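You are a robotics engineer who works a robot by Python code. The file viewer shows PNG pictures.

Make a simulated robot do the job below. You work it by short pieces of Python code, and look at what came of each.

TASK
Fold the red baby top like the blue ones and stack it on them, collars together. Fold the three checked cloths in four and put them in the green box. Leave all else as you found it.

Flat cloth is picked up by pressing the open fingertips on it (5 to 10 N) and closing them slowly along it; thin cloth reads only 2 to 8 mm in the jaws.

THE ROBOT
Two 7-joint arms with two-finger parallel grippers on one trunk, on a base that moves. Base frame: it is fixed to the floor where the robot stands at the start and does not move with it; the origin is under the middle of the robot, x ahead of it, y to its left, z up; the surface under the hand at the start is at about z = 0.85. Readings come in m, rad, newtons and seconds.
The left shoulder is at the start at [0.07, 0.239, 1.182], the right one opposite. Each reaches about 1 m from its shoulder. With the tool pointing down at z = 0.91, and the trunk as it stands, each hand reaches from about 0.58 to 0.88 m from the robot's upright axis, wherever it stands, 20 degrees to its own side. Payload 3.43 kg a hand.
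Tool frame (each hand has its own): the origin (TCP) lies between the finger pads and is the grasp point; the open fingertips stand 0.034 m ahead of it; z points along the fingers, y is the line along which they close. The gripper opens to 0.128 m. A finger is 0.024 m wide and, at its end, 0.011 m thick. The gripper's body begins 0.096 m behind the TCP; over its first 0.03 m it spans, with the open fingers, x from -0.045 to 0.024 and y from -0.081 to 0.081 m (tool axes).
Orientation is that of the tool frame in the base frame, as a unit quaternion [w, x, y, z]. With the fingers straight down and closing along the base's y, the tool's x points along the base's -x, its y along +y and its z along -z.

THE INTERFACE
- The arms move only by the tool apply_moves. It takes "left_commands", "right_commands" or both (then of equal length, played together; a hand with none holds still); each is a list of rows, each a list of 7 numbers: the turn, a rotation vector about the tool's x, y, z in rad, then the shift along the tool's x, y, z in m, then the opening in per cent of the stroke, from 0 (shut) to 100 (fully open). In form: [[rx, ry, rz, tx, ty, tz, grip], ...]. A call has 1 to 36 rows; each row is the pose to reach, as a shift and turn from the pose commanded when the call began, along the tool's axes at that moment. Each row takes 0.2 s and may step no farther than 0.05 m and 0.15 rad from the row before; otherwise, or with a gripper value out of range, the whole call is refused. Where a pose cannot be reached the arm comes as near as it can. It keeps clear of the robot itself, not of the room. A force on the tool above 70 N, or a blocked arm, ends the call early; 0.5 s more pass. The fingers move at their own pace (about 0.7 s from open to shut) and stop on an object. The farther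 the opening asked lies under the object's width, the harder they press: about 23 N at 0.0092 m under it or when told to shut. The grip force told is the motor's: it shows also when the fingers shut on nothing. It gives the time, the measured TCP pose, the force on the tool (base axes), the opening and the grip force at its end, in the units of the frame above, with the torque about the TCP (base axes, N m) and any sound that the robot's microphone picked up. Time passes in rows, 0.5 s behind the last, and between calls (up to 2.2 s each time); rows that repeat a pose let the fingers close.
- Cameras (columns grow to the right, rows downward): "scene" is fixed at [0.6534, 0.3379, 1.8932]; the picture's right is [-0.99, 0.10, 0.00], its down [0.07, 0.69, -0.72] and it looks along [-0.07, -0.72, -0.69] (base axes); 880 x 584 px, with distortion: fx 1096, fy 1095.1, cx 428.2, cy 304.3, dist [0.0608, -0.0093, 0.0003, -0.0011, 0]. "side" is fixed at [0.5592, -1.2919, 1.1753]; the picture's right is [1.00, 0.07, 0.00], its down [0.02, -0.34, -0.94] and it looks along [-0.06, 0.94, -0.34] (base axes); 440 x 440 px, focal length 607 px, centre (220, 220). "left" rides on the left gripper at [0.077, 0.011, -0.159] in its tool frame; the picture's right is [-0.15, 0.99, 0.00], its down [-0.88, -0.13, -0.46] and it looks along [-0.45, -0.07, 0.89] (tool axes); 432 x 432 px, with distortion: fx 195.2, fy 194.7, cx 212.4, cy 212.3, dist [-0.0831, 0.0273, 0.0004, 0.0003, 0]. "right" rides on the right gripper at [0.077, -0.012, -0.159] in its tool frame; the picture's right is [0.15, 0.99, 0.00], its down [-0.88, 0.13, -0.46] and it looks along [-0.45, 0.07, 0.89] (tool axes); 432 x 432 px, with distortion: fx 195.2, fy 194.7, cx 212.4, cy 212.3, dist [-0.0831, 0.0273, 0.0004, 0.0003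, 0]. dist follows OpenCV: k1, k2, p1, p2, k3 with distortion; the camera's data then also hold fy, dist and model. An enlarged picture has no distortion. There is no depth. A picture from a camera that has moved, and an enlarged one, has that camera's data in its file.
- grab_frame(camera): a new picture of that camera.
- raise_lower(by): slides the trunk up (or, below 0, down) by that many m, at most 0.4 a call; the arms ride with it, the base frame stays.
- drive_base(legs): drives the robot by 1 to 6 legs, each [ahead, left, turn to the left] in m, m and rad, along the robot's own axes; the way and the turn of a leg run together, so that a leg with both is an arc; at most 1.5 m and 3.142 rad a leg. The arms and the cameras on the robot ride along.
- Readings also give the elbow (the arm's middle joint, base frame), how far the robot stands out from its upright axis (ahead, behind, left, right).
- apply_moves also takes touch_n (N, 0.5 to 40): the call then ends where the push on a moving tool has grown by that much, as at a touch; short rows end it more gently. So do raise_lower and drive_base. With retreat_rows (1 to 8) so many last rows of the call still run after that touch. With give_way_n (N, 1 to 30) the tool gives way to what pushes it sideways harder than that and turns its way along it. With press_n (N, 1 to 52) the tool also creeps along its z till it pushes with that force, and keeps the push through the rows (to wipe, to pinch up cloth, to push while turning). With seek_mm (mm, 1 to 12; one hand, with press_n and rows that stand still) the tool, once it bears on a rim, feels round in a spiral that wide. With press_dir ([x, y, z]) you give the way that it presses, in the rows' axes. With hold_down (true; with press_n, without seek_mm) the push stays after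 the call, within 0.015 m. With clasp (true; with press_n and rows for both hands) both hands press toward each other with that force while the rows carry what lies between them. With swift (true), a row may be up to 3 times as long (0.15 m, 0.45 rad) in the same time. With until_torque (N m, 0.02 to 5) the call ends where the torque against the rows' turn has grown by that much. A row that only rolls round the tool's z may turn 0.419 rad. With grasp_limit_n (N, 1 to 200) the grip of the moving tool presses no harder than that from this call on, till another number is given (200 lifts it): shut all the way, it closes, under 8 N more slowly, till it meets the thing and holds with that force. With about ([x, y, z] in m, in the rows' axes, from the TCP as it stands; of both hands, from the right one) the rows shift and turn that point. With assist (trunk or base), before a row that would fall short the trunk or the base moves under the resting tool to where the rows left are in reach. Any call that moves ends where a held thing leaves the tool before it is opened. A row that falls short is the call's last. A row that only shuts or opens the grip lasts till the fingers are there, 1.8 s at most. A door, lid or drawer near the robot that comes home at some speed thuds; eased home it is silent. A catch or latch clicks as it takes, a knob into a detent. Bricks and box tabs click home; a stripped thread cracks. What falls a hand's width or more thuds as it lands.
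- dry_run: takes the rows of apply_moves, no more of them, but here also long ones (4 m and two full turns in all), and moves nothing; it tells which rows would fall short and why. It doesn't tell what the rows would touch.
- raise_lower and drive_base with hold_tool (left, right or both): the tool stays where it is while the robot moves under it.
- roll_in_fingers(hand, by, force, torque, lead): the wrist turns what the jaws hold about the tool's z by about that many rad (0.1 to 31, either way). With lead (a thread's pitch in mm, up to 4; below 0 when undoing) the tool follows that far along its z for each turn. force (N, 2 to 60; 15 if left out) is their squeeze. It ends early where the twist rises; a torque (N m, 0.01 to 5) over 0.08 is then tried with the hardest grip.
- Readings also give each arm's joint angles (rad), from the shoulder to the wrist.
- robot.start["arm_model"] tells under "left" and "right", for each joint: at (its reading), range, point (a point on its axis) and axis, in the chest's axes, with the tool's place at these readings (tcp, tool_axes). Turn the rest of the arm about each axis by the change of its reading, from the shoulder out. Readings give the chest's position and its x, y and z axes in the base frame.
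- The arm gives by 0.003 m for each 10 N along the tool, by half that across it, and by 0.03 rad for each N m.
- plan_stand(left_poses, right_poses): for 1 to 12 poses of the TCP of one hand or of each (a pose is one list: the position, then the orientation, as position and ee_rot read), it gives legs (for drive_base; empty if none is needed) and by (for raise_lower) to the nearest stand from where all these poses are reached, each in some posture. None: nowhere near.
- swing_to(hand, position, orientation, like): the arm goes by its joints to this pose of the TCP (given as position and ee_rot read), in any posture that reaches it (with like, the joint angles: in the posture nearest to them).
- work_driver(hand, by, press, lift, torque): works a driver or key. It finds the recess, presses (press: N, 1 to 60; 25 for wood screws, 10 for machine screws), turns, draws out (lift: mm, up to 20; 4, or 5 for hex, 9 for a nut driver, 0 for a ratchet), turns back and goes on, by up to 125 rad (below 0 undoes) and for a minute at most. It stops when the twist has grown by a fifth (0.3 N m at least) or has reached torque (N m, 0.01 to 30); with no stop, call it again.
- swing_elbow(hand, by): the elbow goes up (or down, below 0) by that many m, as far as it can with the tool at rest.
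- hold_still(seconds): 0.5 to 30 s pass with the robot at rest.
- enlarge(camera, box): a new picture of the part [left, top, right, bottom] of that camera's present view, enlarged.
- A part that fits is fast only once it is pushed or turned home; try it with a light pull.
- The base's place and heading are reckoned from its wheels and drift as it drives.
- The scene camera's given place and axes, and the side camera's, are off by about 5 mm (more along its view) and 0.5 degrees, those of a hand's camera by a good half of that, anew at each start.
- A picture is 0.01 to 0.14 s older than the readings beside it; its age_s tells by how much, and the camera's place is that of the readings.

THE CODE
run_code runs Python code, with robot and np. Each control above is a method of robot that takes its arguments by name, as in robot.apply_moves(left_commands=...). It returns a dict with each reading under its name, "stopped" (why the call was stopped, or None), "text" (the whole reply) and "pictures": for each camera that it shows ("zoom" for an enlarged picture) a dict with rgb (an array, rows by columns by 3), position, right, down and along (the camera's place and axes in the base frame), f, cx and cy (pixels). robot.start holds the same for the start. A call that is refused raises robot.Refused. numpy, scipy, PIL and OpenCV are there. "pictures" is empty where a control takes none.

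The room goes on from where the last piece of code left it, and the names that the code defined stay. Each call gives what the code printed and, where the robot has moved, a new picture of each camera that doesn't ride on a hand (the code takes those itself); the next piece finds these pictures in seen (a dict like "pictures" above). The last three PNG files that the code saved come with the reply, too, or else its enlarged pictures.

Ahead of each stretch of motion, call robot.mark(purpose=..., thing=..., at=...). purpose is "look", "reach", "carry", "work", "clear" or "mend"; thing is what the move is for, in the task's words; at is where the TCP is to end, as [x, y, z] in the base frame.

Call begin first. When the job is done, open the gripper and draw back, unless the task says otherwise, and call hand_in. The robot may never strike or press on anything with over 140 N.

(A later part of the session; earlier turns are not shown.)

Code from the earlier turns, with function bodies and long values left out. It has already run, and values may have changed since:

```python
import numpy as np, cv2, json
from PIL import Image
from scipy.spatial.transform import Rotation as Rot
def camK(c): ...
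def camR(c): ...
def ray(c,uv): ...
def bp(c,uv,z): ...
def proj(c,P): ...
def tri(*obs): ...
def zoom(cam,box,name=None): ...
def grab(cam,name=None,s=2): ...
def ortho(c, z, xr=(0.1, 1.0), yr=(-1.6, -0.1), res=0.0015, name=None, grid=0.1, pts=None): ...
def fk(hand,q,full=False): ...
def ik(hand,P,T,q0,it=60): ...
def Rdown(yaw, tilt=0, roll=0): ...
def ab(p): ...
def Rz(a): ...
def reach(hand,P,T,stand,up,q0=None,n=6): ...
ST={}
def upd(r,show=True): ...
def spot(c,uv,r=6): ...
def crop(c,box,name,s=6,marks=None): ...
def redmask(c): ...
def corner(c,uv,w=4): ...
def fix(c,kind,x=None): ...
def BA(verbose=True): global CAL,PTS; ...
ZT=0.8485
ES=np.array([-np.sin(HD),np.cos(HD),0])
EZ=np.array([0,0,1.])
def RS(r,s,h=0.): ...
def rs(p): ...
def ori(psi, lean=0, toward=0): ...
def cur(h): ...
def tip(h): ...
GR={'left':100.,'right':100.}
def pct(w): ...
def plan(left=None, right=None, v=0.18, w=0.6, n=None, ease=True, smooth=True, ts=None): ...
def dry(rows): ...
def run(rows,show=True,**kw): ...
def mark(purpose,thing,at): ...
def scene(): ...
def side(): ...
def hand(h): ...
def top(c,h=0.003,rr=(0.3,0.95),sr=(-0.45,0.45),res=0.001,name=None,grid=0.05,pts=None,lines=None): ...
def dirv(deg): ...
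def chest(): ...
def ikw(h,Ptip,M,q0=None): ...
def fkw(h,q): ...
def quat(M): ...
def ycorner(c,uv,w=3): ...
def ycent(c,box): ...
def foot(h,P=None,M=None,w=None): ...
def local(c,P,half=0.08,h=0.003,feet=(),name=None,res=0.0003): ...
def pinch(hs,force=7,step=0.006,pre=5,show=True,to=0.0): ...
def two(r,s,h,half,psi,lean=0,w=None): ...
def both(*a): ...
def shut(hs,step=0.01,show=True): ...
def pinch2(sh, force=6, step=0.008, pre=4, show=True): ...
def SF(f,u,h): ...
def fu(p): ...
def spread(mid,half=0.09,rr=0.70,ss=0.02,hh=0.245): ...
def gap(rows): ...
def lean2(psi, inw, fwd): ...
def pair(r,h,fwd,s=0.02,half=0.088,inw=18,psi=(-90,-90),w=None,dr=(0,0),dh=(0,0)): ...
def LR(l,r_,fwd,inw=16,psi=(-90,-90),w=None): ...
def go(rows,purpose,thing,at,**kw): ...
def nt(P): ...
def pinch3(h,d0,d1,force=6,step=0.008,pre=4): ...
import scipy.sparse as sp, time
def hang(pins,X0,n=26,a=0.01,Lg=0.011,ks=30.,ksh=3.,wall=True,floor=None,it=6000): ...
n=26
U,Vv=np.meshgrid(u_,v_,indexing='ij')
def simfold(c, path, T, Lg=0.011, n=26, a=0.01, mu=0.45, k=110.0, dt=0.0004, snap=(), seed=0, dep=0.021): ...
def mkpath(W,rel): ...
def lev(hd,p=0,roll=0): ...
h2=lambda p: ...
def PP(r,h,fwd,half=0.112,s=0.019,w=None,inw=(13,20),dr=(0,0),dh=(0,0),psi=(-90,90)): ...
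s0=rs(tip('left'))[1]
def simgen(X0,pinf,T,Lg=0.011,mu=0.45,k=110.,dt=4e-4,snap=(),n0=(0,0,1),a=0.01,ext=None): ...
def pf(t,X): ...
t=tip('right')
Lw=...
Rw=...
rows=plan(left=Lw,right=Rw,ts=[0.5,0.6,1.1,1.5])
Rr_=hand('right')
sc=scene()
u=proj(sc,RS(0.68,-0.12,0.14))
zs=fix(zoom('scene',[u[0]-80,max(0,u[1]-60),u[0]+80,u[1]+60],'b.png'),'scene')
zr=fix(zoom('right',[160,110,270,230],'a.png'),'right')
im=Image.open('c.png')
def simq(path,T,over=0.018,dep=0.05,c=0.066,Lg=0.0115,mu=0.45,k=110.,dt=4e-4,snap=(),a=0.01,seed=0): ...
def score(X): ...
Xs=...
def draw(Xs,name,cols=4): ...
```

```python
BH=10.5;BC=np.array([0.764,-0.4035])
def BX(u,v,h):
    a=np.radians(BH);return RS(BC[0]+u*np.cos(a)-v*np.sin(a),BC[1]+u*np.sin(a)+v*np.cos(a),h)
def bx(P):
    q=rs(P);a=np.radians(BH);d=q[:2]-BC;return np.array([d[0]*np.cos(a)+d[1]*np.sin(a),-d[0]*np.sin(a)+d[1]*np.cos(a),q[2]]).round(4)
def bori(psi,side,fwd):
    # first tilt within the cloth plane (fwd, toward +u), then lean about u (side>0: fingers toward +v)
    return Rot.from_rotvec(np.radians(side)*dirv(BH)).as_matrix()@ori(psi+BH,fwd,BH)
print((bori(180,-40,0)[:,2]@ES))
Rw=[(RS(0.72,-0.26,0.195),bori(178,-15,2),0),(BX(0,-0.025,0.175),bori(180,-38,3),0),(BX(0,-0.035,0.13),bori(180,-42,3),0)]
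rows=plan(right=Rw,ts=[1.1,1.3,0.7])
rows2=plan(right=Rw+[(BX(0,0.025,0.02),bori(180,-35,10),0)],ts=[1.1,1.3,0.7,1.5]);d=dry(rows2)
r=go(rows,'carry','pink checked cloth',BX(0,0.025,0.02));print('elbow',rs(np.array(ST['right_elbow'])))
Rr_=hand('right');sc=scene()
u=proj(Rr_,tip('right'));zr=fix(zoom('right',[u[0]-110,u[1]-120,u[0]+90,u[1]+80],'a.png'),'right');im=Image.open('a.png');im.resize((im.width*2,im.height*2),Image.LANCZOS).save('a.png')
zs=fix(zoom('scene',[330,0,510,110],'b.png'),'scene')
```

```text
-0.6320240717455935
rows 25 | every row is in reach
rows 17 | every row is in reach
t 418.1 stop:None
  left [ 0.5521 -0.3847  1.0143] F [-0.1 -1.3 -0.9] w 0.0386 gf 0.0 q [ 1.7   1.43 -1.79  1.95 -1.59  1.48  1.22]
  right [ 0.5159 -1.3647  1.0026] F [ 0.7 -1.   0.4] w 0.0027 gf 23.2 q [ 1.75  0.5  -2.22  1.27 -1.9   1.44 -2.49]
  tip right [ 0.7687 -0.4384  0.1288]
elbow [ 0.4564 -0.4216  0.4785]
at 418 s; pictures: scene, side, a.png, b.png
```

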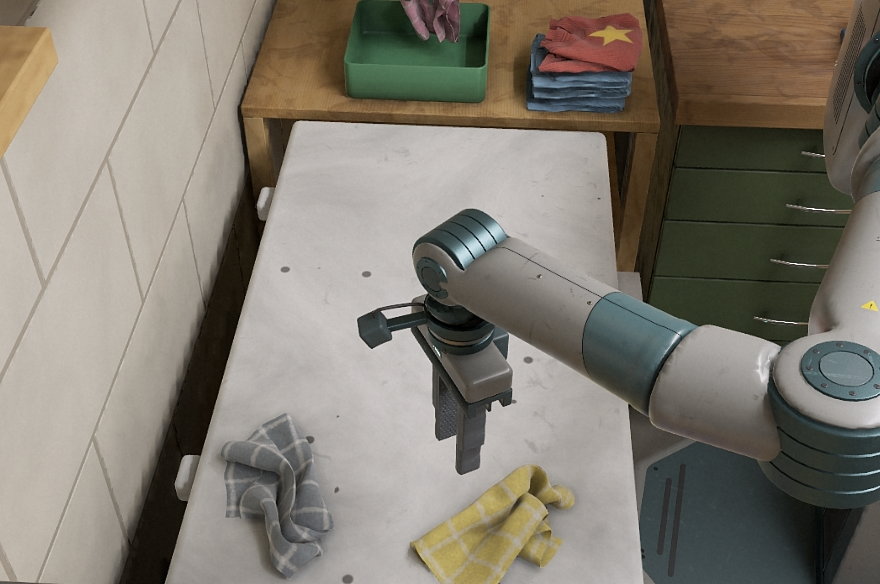

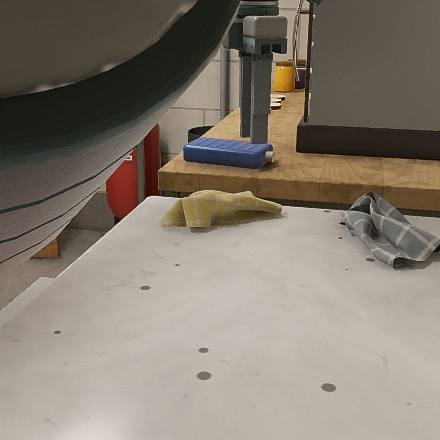

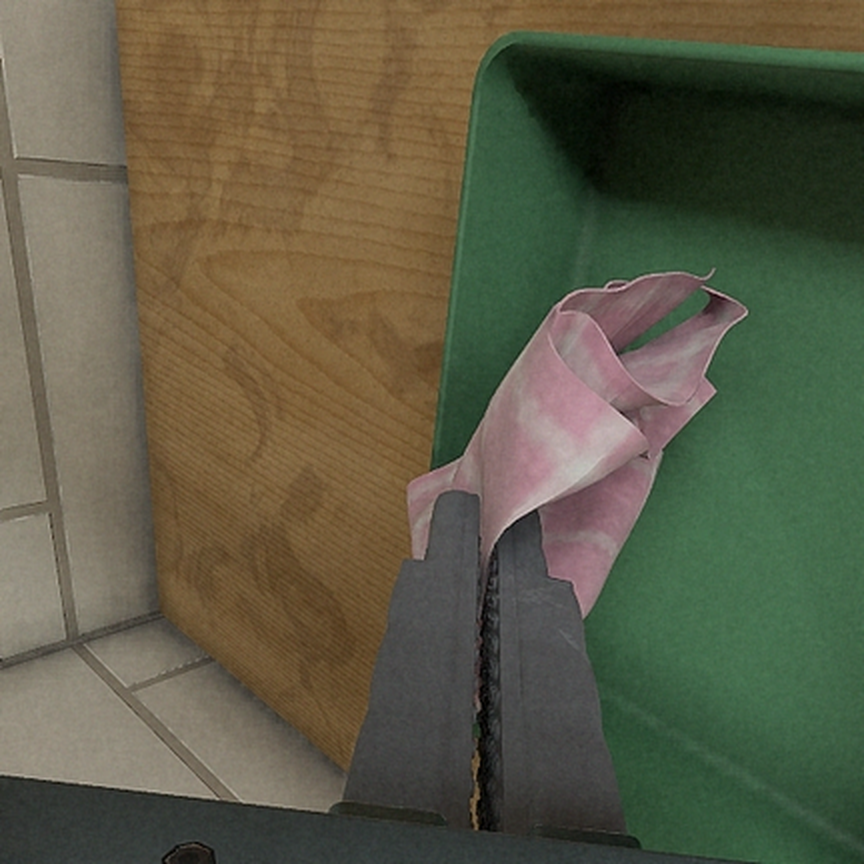

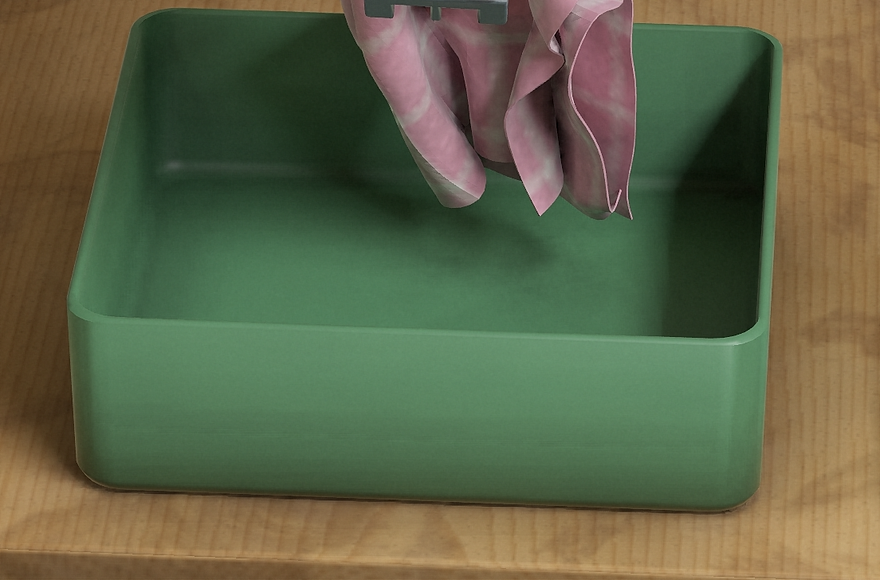

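```python
def score2(X):
    C4=X[[0,-1,0,-1],[0,0,-1,-1],:2];cc=X[12:14,12:14,:2].mean((0,1));m1=X[12:14,0,:2].mean(0);m2=X[12:14,-1,:2].mean(0)
    dev=np.concatenate([np.linalg.norm(X[...,:2]-X[::-1,:,:2],axis=2).ravel(),np.linalg.norm(X[...,:2]-X[:,::-1,:2],axis=2).ravel()])
    return np.round([np.linalg.norm(C4[:,None]-C4[None],axis=2).max(),np.linalg.norm(C4.mean(0)-cc),np.linalg.norm(m1-m2),dev.mean(),X[...,2].max()],3).tolist()
pre=[(0,0,-0.035,0.13,0,14),(0.6,0,-0.035,0.13,0,14),(1.4,0,-0.035,0.13,-42,11),(1.8,0,-0.035,0.13,-42,11)]
var=dict(
 down=pre+[(2.3,0,-0.025,0.085,-42,11),(2.9,0,0.0,0.05,-40,8),(3.5,0,0.025,0.02,-35,4)],
 downdeep=pre+[(2.3,0,-0.04,0.085,-50,11),(2.9,0,-0.03,0.04,-50,8),(3.3,0,-0.015,0.02,-42,4),(3.9,0,0.025,0.02,-35,4)],
 up=pre+[(2.5,0,0.07,0.11,-25,11),(3.0,0,0.045,0.075,-20,11),(3.6,0,0.0,0.045,0,8),(4.2,0,-0.025,0.02,25,4)],
 up2=pre+[(2.5,0,0.07,0.11,-10,11),(3.0,0,0.045,0.075,-5,11),(3.6,0,0.0,0.045,15,8),(4.2,0,-0.025,0.02,25,4)])
Xs=[];t0=time.time()
for nm,W in var.items():
    for Lg in (0.0115,0.0145):
        T=W[-1][0];o=simq(mkpath(W,T+0.15),T+1.0,snap=(1.8,T-0.6,T+0.1),Lg=Lg);print(nm,Lg,score2(o[-1]))
    Xs+=o
draw(Xs[:4]+Xs[8:12],'a.png');print(time.time()-t0)
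d=dry(plan(right=[(BX(0,0.07,0.11),bori(180,-25,3),0),(BX(0,0.0,0.045),bori(180,0,8),0),(BX(0,-0.025,0.02),bori(180,25,12),0)],ts=[1,1,1]))
```

```text
down 0.0115 [0.033, 0.123, 0.011, 0.016, 0.023]
down 0.0145 [0.131, 0.13, 0.009, 0.016, 0.02]
downdeep 0.0115 [0.039, 0.149, 0.029, 0.011, 0.019]
downdeep 0.0145 [0.035, 0.158, 0.094, 0.018, 0.034]
up 0.0115 [0.03, 0.159, 0.01, 0.01, 0.01]
up 0.0145 [0.015, 0.169, 0.009, 0.01, 0.007]
up2 0.0115 [0.014, 0.169, 0.009, 0.01, 0.007]
up2 0.0145 [0.015, 0.169, 0.009, 0.01, 0.009]
21.40166139602661
rows 17 | right hand would fall short: row 13, 14, 15, 16, 17 (row 13: joint 7 at its end (1 is at the shoulder); short by 0.013 m and 0.087 rad; another posture of the arm reaches the last pose; with assist the robot looks for a place from which the rows are in reach)
at 418 s; pictures: scene, side, a.png
```

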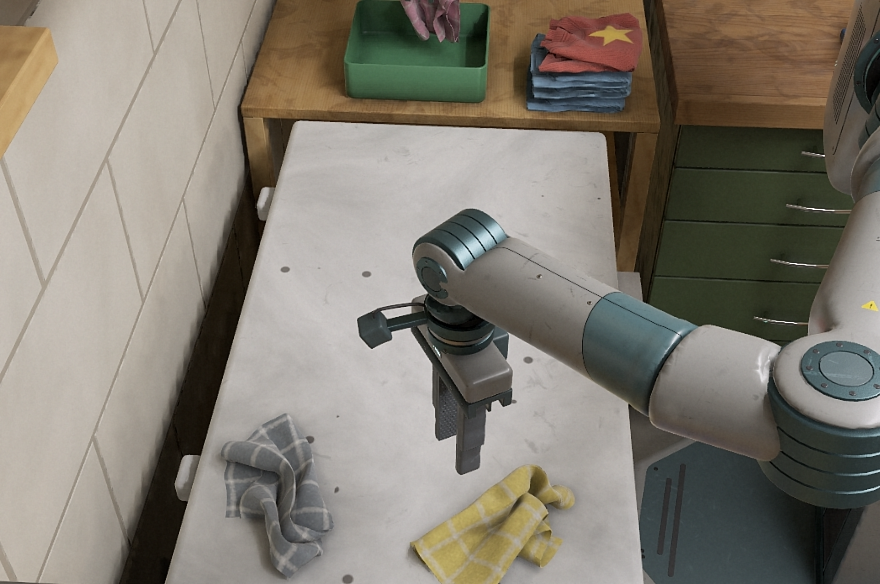

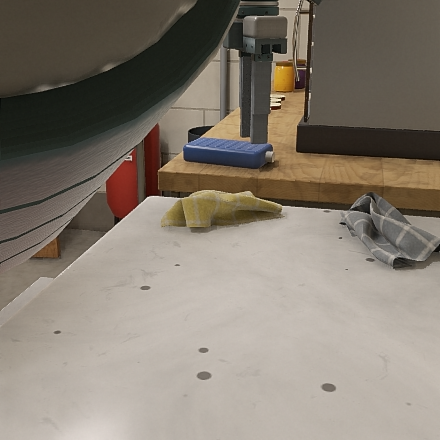

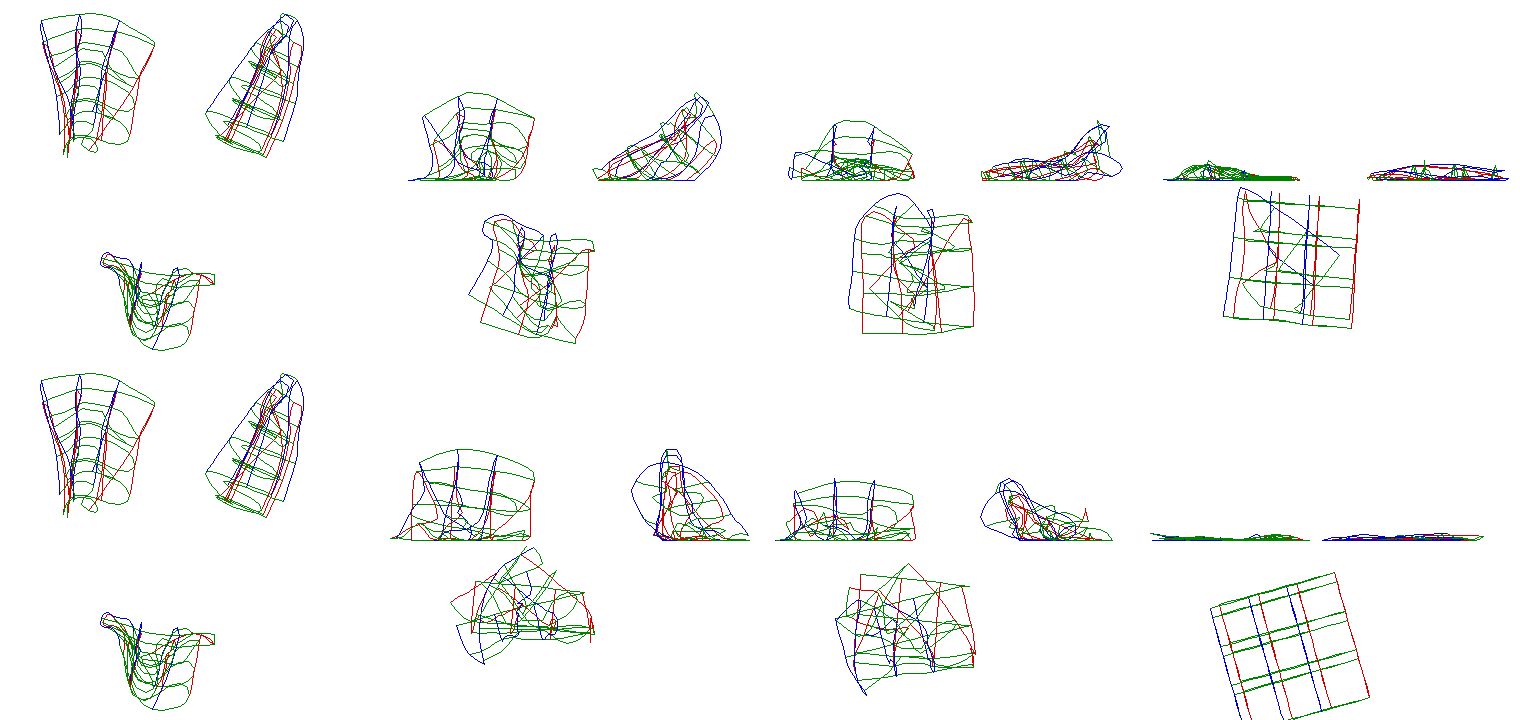

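```python
Rw=[(BX(0,0.052,0.115),bori(174,-13,3),0),(BX(0,0.03,0.078),bori(171,-5,3),0),(BX(0,-0.012,0.047),bori(167,14,7),0),(BX(0,-0.036,0.024),bori(165,24,11),0)]
rows=plan(right=Rw,ts=[1.1,0.6,0.7,0.7]);r=go(rows,'carry','pink checked cloth',Rw[-1][0])
Rr_=hand('right')
u=proj(Rr_,tip('right'));zr=fix(zoom('right',[u[0]-90,u[1]-120,u[0]+130,u[1]+100],'a.png'),'right');im=Image.open('a.png');im.resize((im.width*2,im.height*2),Image.LANCZOS).save('a.png')
zs=fix(zoom('scene',[330,0,510,110],'b.png'),'scene')
```

```text
rows 17 | right hand would fall short: row 13, 14, 15, 16, 17 (row 13: joint 7 at its end (1 is at the shoulder); short by 0.004 m and 0.017 rad; another posture of the arm reaches the last pose; with assist the robot looks for a place from which the rows are in reach)
Traceback (most recent call last):
  File "code151", line 2, in <module>
    rows=plan(right=Rw,ts=[1.1,0.6,0.7,0.7]);r=go(rows,'carry','pink checked cloth',Rw[-1][0])
                                               ~~^^^^^^^^^^^^^^^^^^^^^^^^^^^^^^^^^^^^^^^^^^^^^
  File "code86", line 4, in go
    if 'every row' not in d['text']: raise Exception('not in reach')
                                     ^^^^^^^^^^^^^^^^^^^^^^^^^^^^^^^
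Exception: not in reach
at 418 s; pictures: scene, side
```

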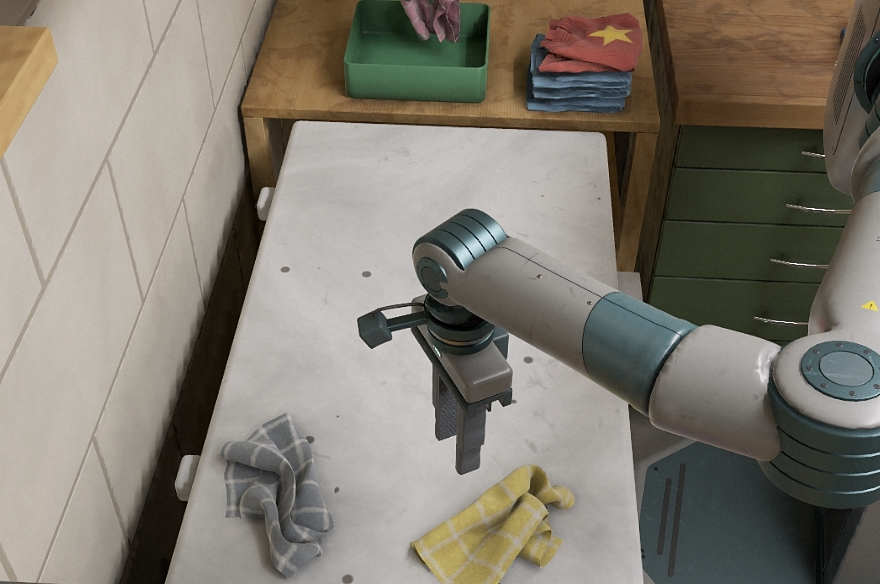

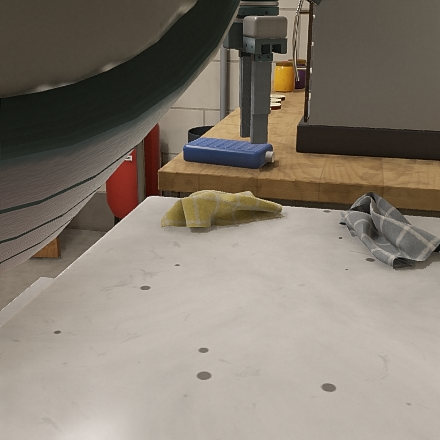

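```python
for ps,sl,fw in((162,22,14),(158,20,15),(155,18,16),(152,16,16)):
    Rw=[(BX(0,0.052,0.115),bori(ps+8,-13,4),0),(BX(0,0.03,0.078),bori(ps+5,-5,5),0),(BX(0,-0.012,0.047),bori(ps+2,sl*0.55,fw*0.7),0),(BX(0,-0.036,0.024),bori(ps,sl,fw),0)]
    rows=plan(right=Rw,ts=[1.1,0.6,0.7,0.7]);d=dry(rows)
    if 'every row' in d['text']: print(ps,sl,fw);break
r=go(rows,'carry','pink checked cloth',Rw[-1][0])
Rr_=hand('right')
u=proj(Rr_,tip('right'));zr=fix(zoom('right',[u[0]-90,u[1]-120,u[0]+130,u[1]+100],'a.png'),'right');im=Image.open('a.png');im.resize((im.width*2,im.height*2),Image.LANCZOS).save('a.png')
zs=fix(zoom('scene',[330,0,510,110],'b.png'),'scene')
```

```text
rows 17 | right hand would fall short: row 15, 16, 17 (row 15: joint 7 at its end (1 is at the shoulder); short by 0.005 m and 0.035 rad; another posture of the arm reaches the last pose; with assist the robot looks for a place from which the rows are in reach)
rows 17 | every row is in reach
158 20 15
rows 17 | every row is in reach
t 422.2 stop:None
  left [ 0.5519 -0.3853  1.0146] F [-0.3 -1.7 -0.5] w 0.0386 gf 0.0 q [ 1.7   1.43 -1.79  1.95 -1.59  1.48  1.22]
  right [ 0.5053 -1.3986  0.9032] F [-0.6  0.   0. ] w 0.0027 gf 23.4 q [ 1.32  0.78 -1.56  0.82 -1.18  1.14 -3.  ]
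  tip right [ 0.7707 -0.4393  0.0238]
at 422 s; pictures: scene, side, a.png, b.png
```

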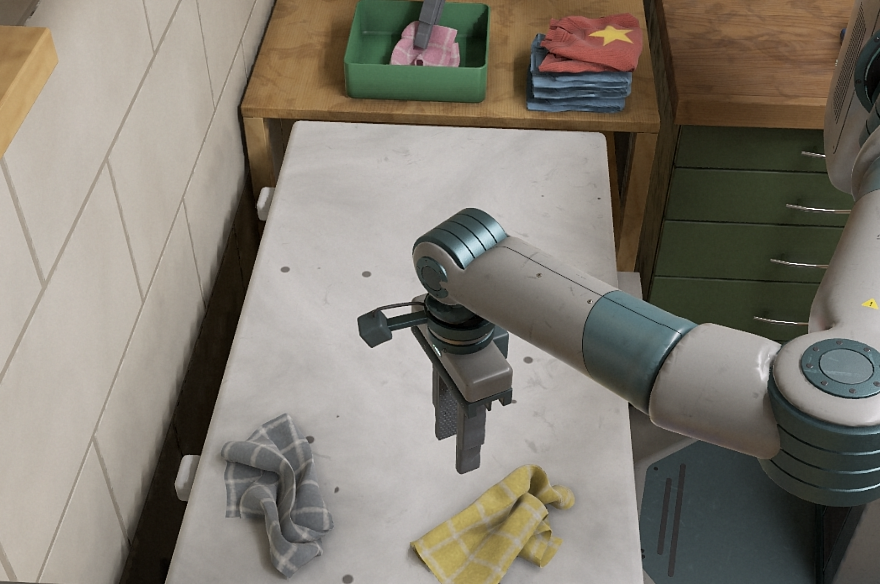

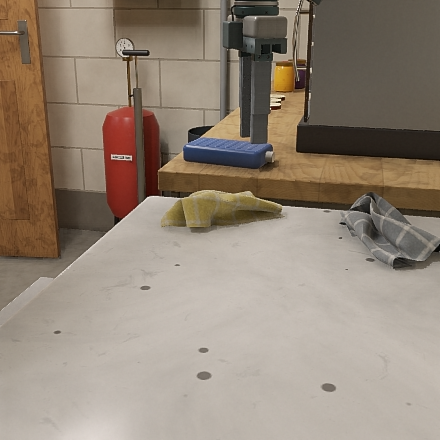

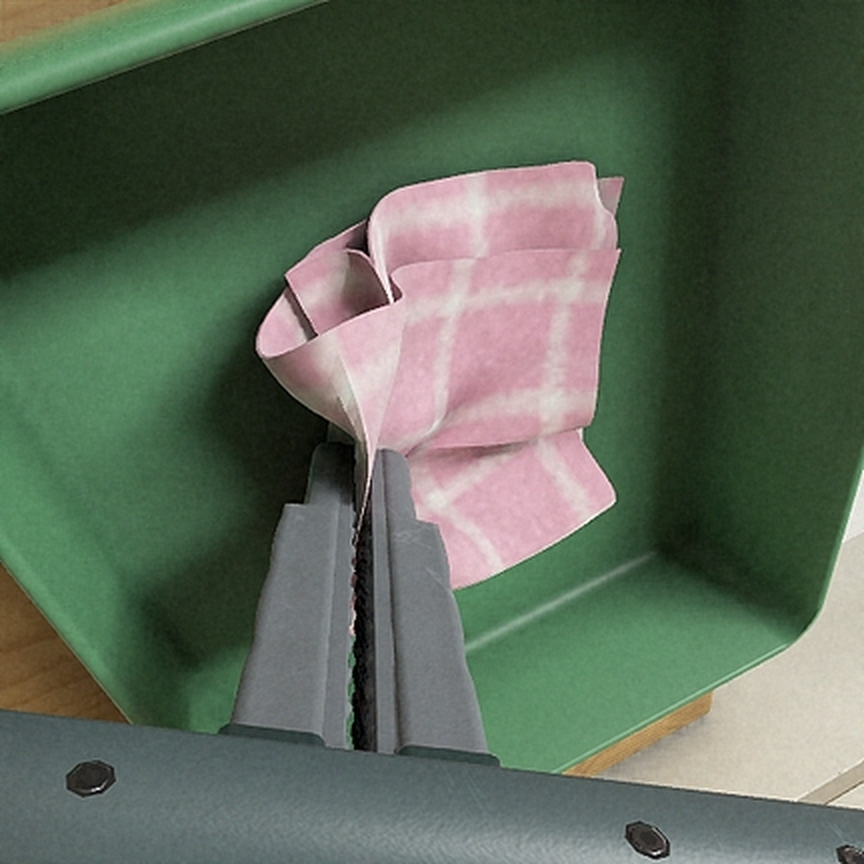

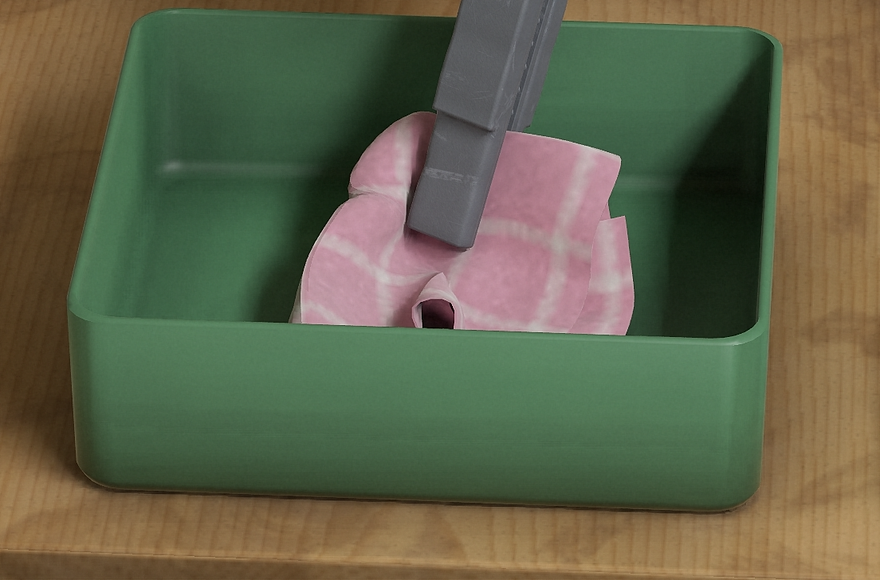

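```python
Rw=[(BX(0,-0.039,0.026),bori(156,20,15),0.018),(BX(0,-0.052,0.040),bori(152,19,15),0.02),(BX(-0.002,-0.066,0.064),bori(148,15,15),0.02),(BX(-0.01,-0.065,0.11),bori(140,8,12),0.02),(BX(-0.03,-0.03,0.15),bori(125,0,6),0.03)]
rows=plan(right=Rw,ts=[0.5,0.5,0.5,0.5,0.7]);r=go(rows,'clear','pink checked cloth',Rw[-1][0])
Rr_=hand('right')
Image.fromarray(Rr_['rgb']).resize((864,864),Image.LANCZOS).save('a.png')
zs=fix(zoom('scene',[330,0,510,110],'b.png'),'scene')
top(Rr_,0.008,(0.62,0.9),(-0.55,-0.27),0.0004,name='c.png',grid=0.02)
```

```text
rows 15 | every row is in reach
t 425.9 stop:None
  left [ 0.5521 -0.3853  1.0146] F [ 0.3 -0.5 -0.6] w 0.0386 gf 0.1 q [ 1.7   1.43 -1.78  1.95 -1.59  1.48  1.22]
  right [ 0.4836 -1.3776  1.0327] F [ 0.1 -0.3 -0.7] w 0.0289 gf 0.0 q [ 1.67  0.82 -1.79  1.2  -1.47  1.35 -2.  ]
  tip right [ 0.7402 -0.4385  0.1504]
at 426 s; pictures: scene, side, a.png, b.png, c.png
```

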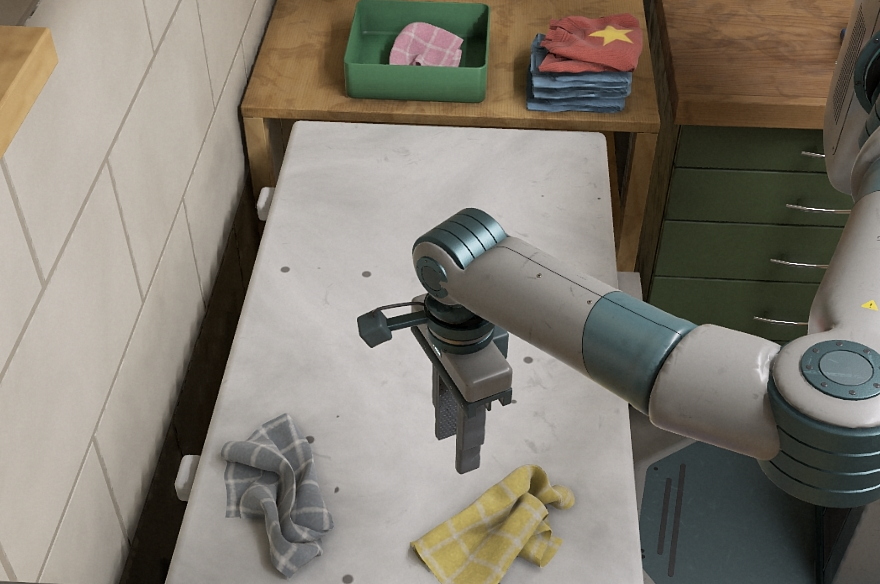

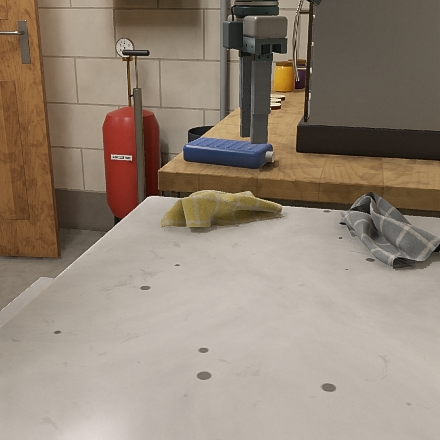

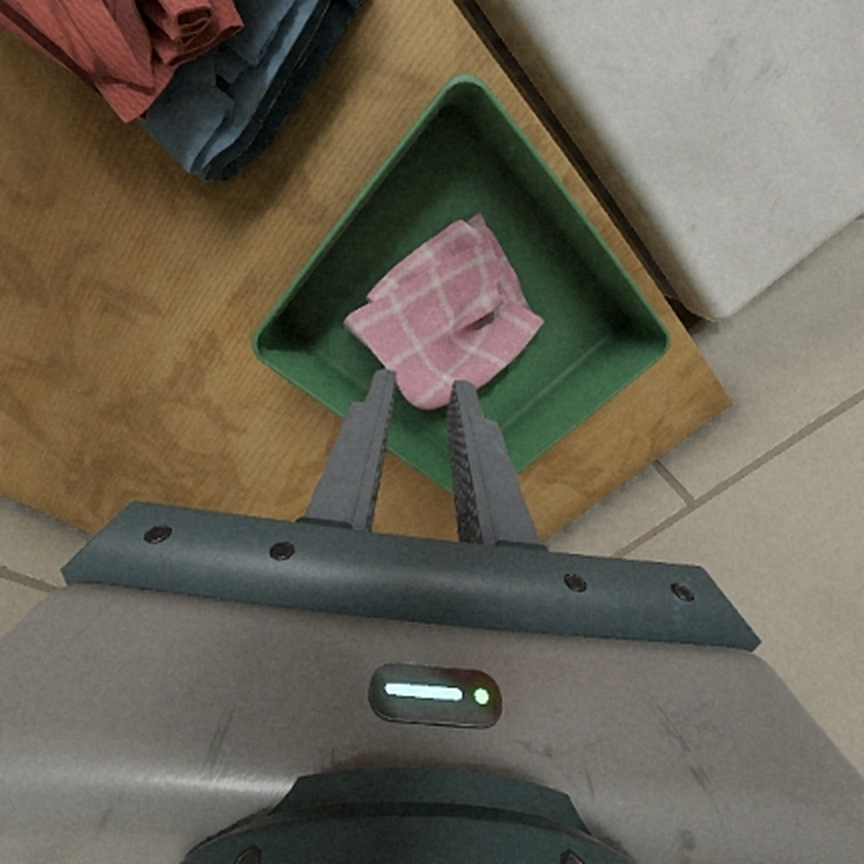

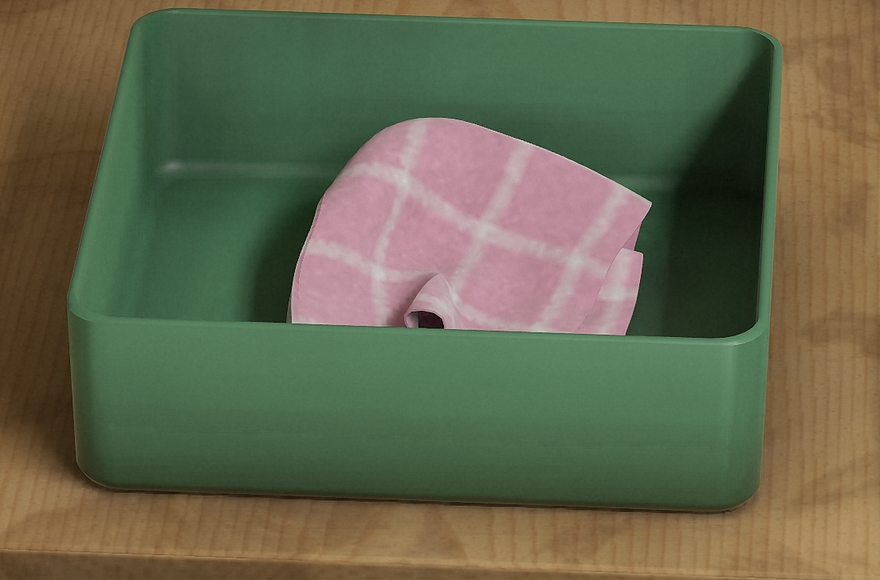

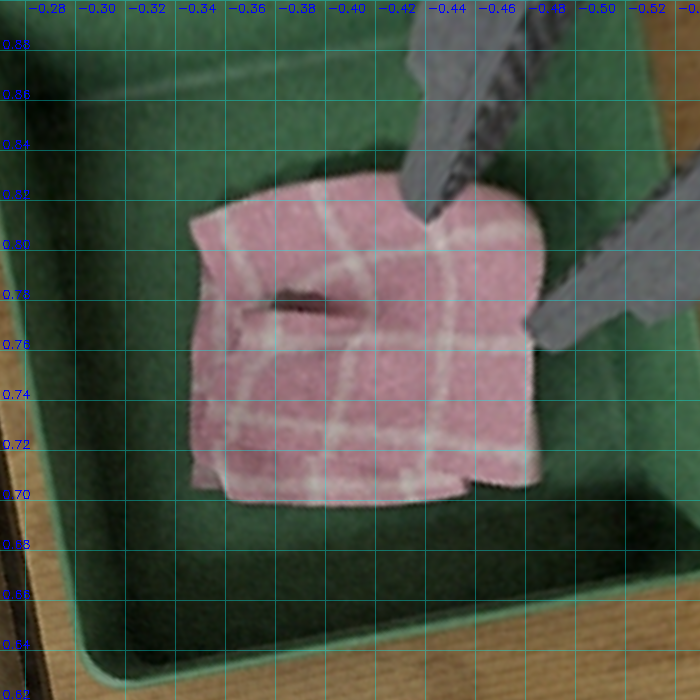

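```python
zr=fix(zoom('right',[165,98,280,213],'a.png'),'right');im=Image.open('a.png');im.resize((864,864),Image.LANCZOS).save('a.png')
L=hand('left');Image.fromarray(L['rgb']).resize((864,864),Image.LANCZOS).save('b.png')
top(L,0.008,(0.28,0.60),(0.38,0.70),0.0004,name='c.png',grid=0.02)
```

```text
at 426 s; pictures: a.png, b.png, c.png
```

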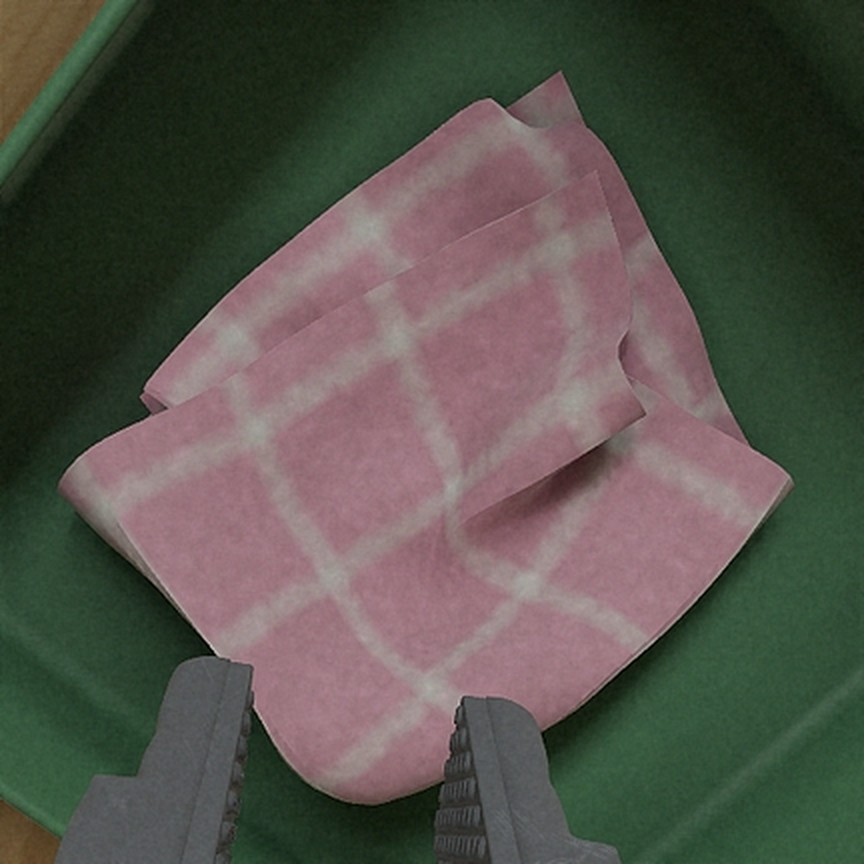

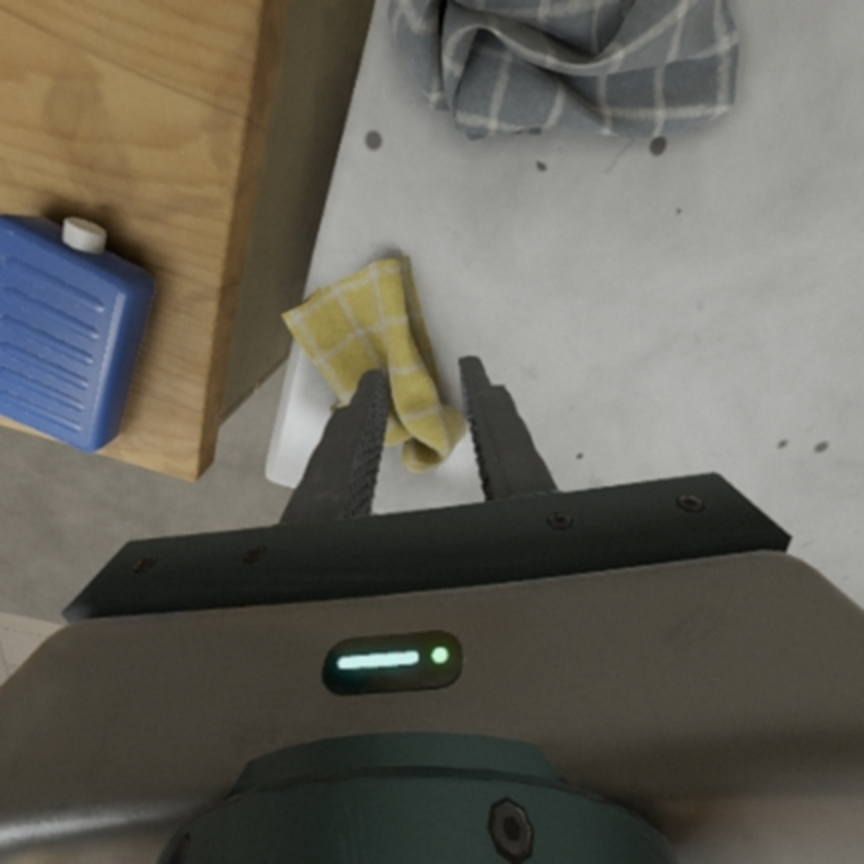

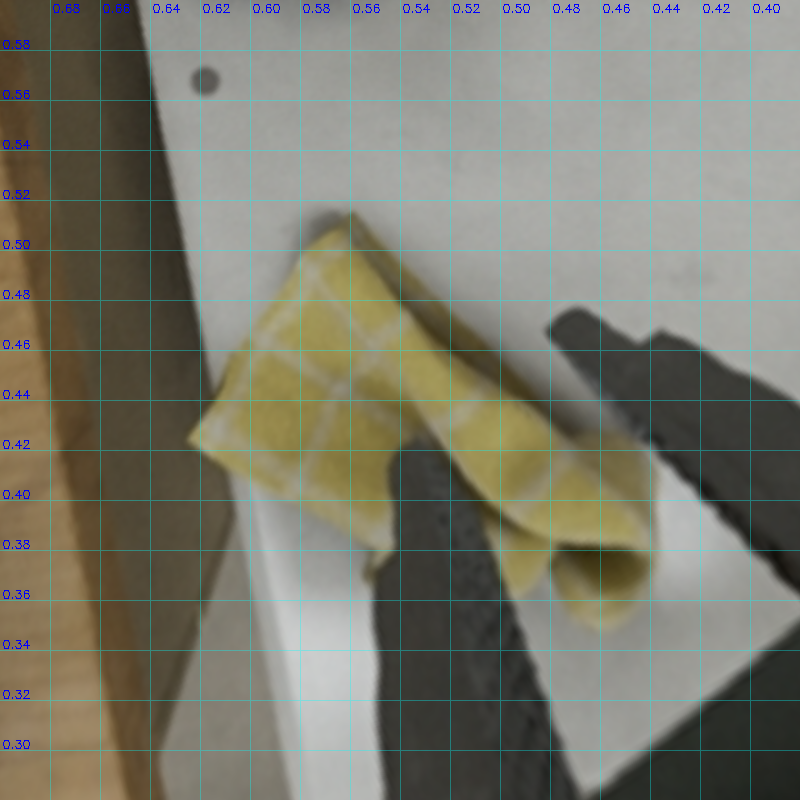

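```python
Ly=L;zy0=fix(zoom('left',[120,110,220,210]),'left');T0=RS(0.424,0.624,0);dy=dirv(-76)
Lw=[(RS(0.45,0.56,0.09),ori(25),0.04),(T0+0.040*dy+0.03*EZ,ori(14),0.04)]
Rw=[(RS(0.66,-0.28,0.23),lean2(105,25,6),0.03),(RS(0.56,-0.13,0.25),lev(80,30),0.03)]
rows=plan(left=Lw,right=Rw,ts=[1.3,1.3]);r=go(rows,'reach','yellow checked cloth',T0+0.04*dy+0.004*EZ)
print('elbows',rs(np.array(ST['left_elbow'])),rs(np.array(ST['right_elbow'])))
L=hand('left');u=proj(L,T0+0.02*dy);zl=fix(zoom('left',[u[0]-50,u[1]-55,u[0]+70,u[1]+65],'a.png'),'left')
Image.fromarray(np.hstack([zy0['rgb'],zl['rgb']])).resize((1728,864),Image.LANCZOS).save('a.png')
local(L,T0+0.03*dy,half=0.07,h=0.005,feet=foot('left'),name='c.png');import os;os.remove('tmp.png')
```

```text
rows 15 | every row is in reach
t 429.9 stop:None
  left [ 0.5374 -0.3101  0.9128] F [ 0.  -0.2  0.3] w 0.0386 gf 0.1 q [ 1.52  1.51 -1.87  1.85 -1.68  1.23  0.59]
  right [ 0.4035 -1.0526  1.1146] F [-1.6 -2.5  0.2] w 0.0289 gf 0.1 q [ 1.48  1.11 -1.58  2.04 -0.94  0.64 -0.86]
  tip left [0.4334 0.5857 0.0303]
  tip right [ 0.5585 -0.1302  0.2491]
elbows [0.1225 0.6641 0.4175] [ 0.2874 -0.6103  0.4095]
at 430 s; pictures: scene, side, a.png, c.png
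```

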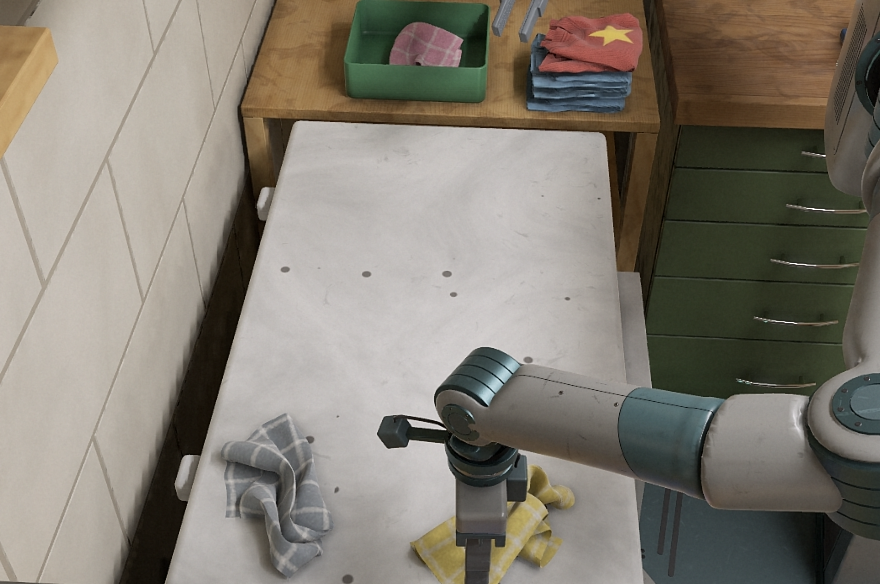

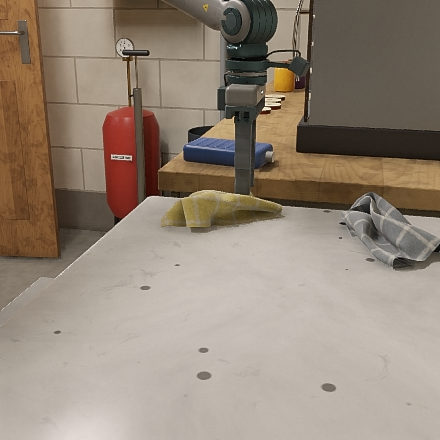

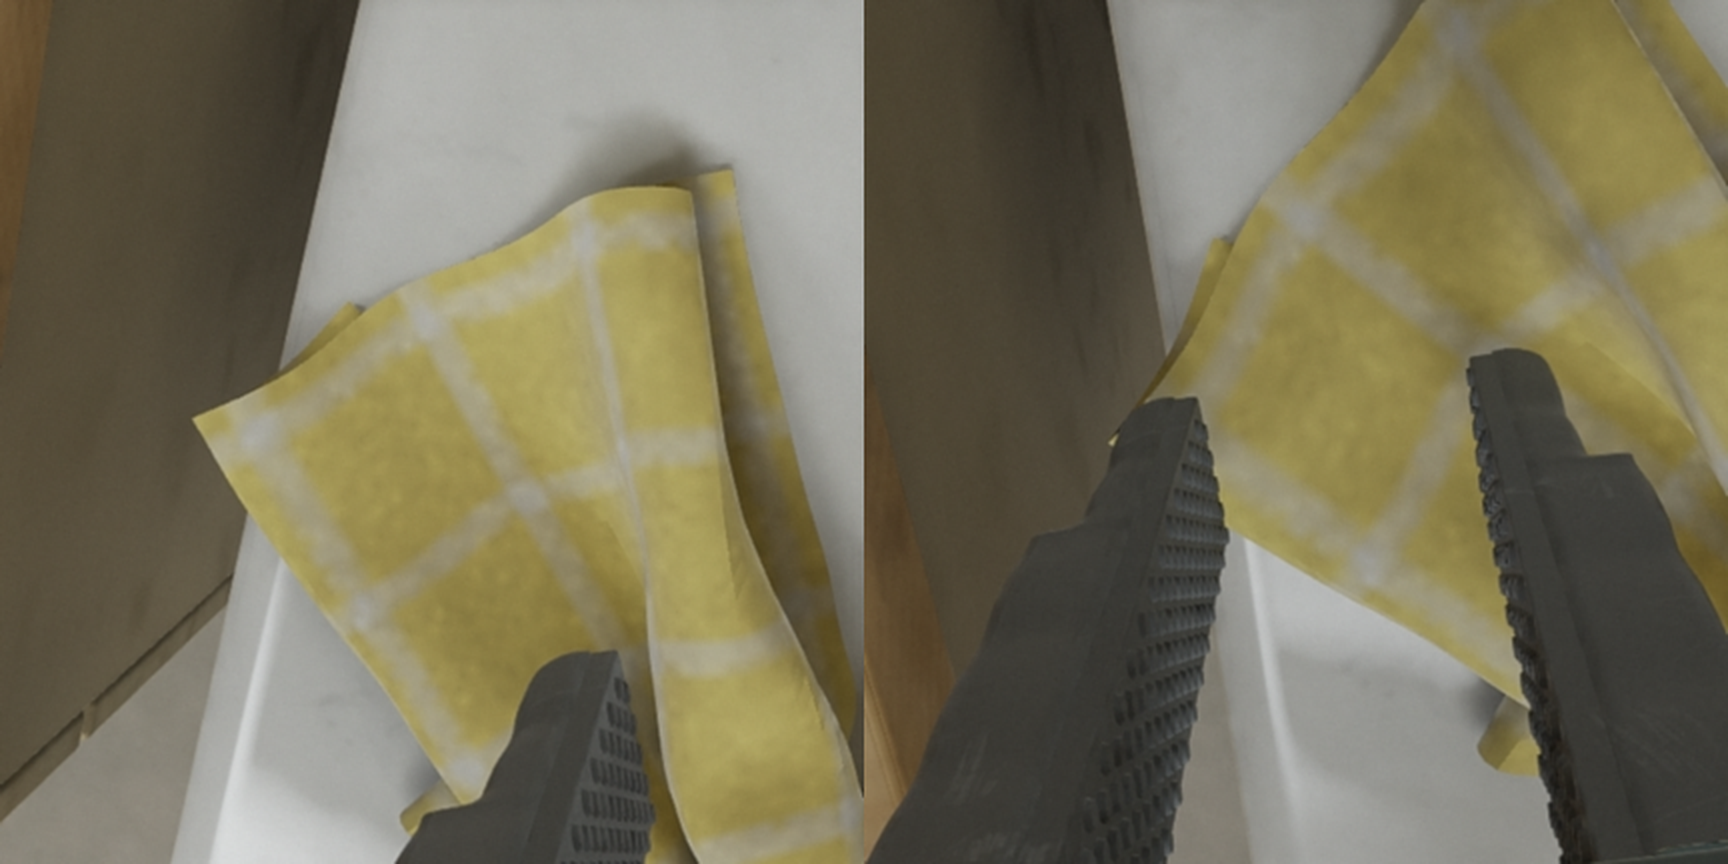

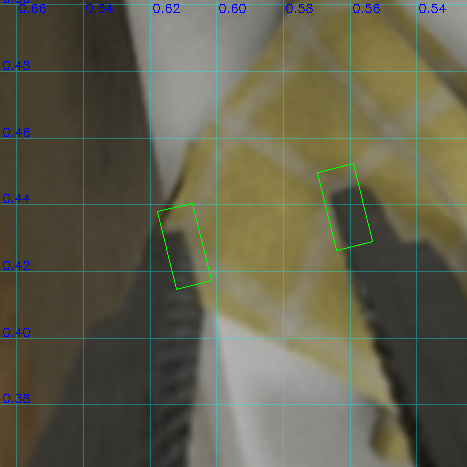

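```python
for nm,a,b in [('tip',(193,419),(246,440)),('x1',(425,322),(441,218)),('x2',(527,493),(626,345)),('x3',(363,607),(506,563)),('under',(350,303),(350,239)),('x4',(585,235),(595,40))]:
    X,e=tri((zy0,h2(a)),(zl,h2(b)));print(nm,rs(X),e)
for uv in [(245,0),(303,345),(345,640),(390,860),(385,560),(420,800)]: print(uv,rs(bp(zl,h2(uv),ZT+0.0)))
```

```text
tip [0.4261 0.6229 0.0128] [0.0004, 0.0004]
x1 [0.4636 0.5939 0.0083] [0.0002, 0.0002]
x2 [0.4461 0.5629 0.0098] [0.0008, 0.0008]
x3 [0.4148 0.5793 0.0269] [0.0002, 0.0002]
under [0.4577 0.6082 0.0018] [0.0001, 0.0001]
x4 [0.493  0.5747 0.0176] [0.0008, 0.0008]
(245, 0) [0.4913 0.6256 0.    ]
(303, 345) [0.4391 0.6153 0.    ]
(345, 640) [0.3833 0.6058 0.    ]
(390, 860) [0.3329 0.5944 0.    ]
(385, 560) [0.4005 0.5994 0.    ]
(420, 800) [0.3483 0.5894 0.    ]
at 430 s; pictures: none, as the robot has not moved
```

```python
T0=RS(0.426,0.623,0)
rows=plan(left=[(T0+0.038*dy+0.010*EZ,ori(14),0.04)],ts=[0.6]);r=run(rows,show=False)
M=cur('left')[1];g=GR['left'];z0=-0.003*EZ
rr=[[0,0,0]+(z0@M).tolist()+[g]]*4+[[0,0,0]+((z0+f*0.011*dy)@M).tolist()+[g] for f in(0.5,1)]+[[0,0,0]+((z0+0.011*dy)@M).tolist()+[g*f] for f in(0.8,0.6,0.4,0.2,0,0)]
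r=run(dict(left_commands=rr),press_n=7)
L=hand('left');u=proj(L,tip('left'));zl=fix(zoom('left',[u[0]-60,u[1]-80,u[0]+60,u[1]+40],'a.png'),'left')
```

```text
t 439.0 stop:None
  left [ 0.5387 -0.3219  0.8864] F [-0.1  0.1  7.1] w 0.0023 gf 10.9 q [ 1.46  1.47 -1.88  1.84 -1.71  1.16  0.64]
  right [ 0.4034 -1.0525  1.1148] F [-1.9 -1.6  0.8] w 0.0289 gf 0.0 q [ 1.48  1.11 -1.58  2.04 -0.94  0.64 -0.86]
  tip left [0.4388 0.5752 0.0039]
at 439 s; pictures: scene, side, a.png
```

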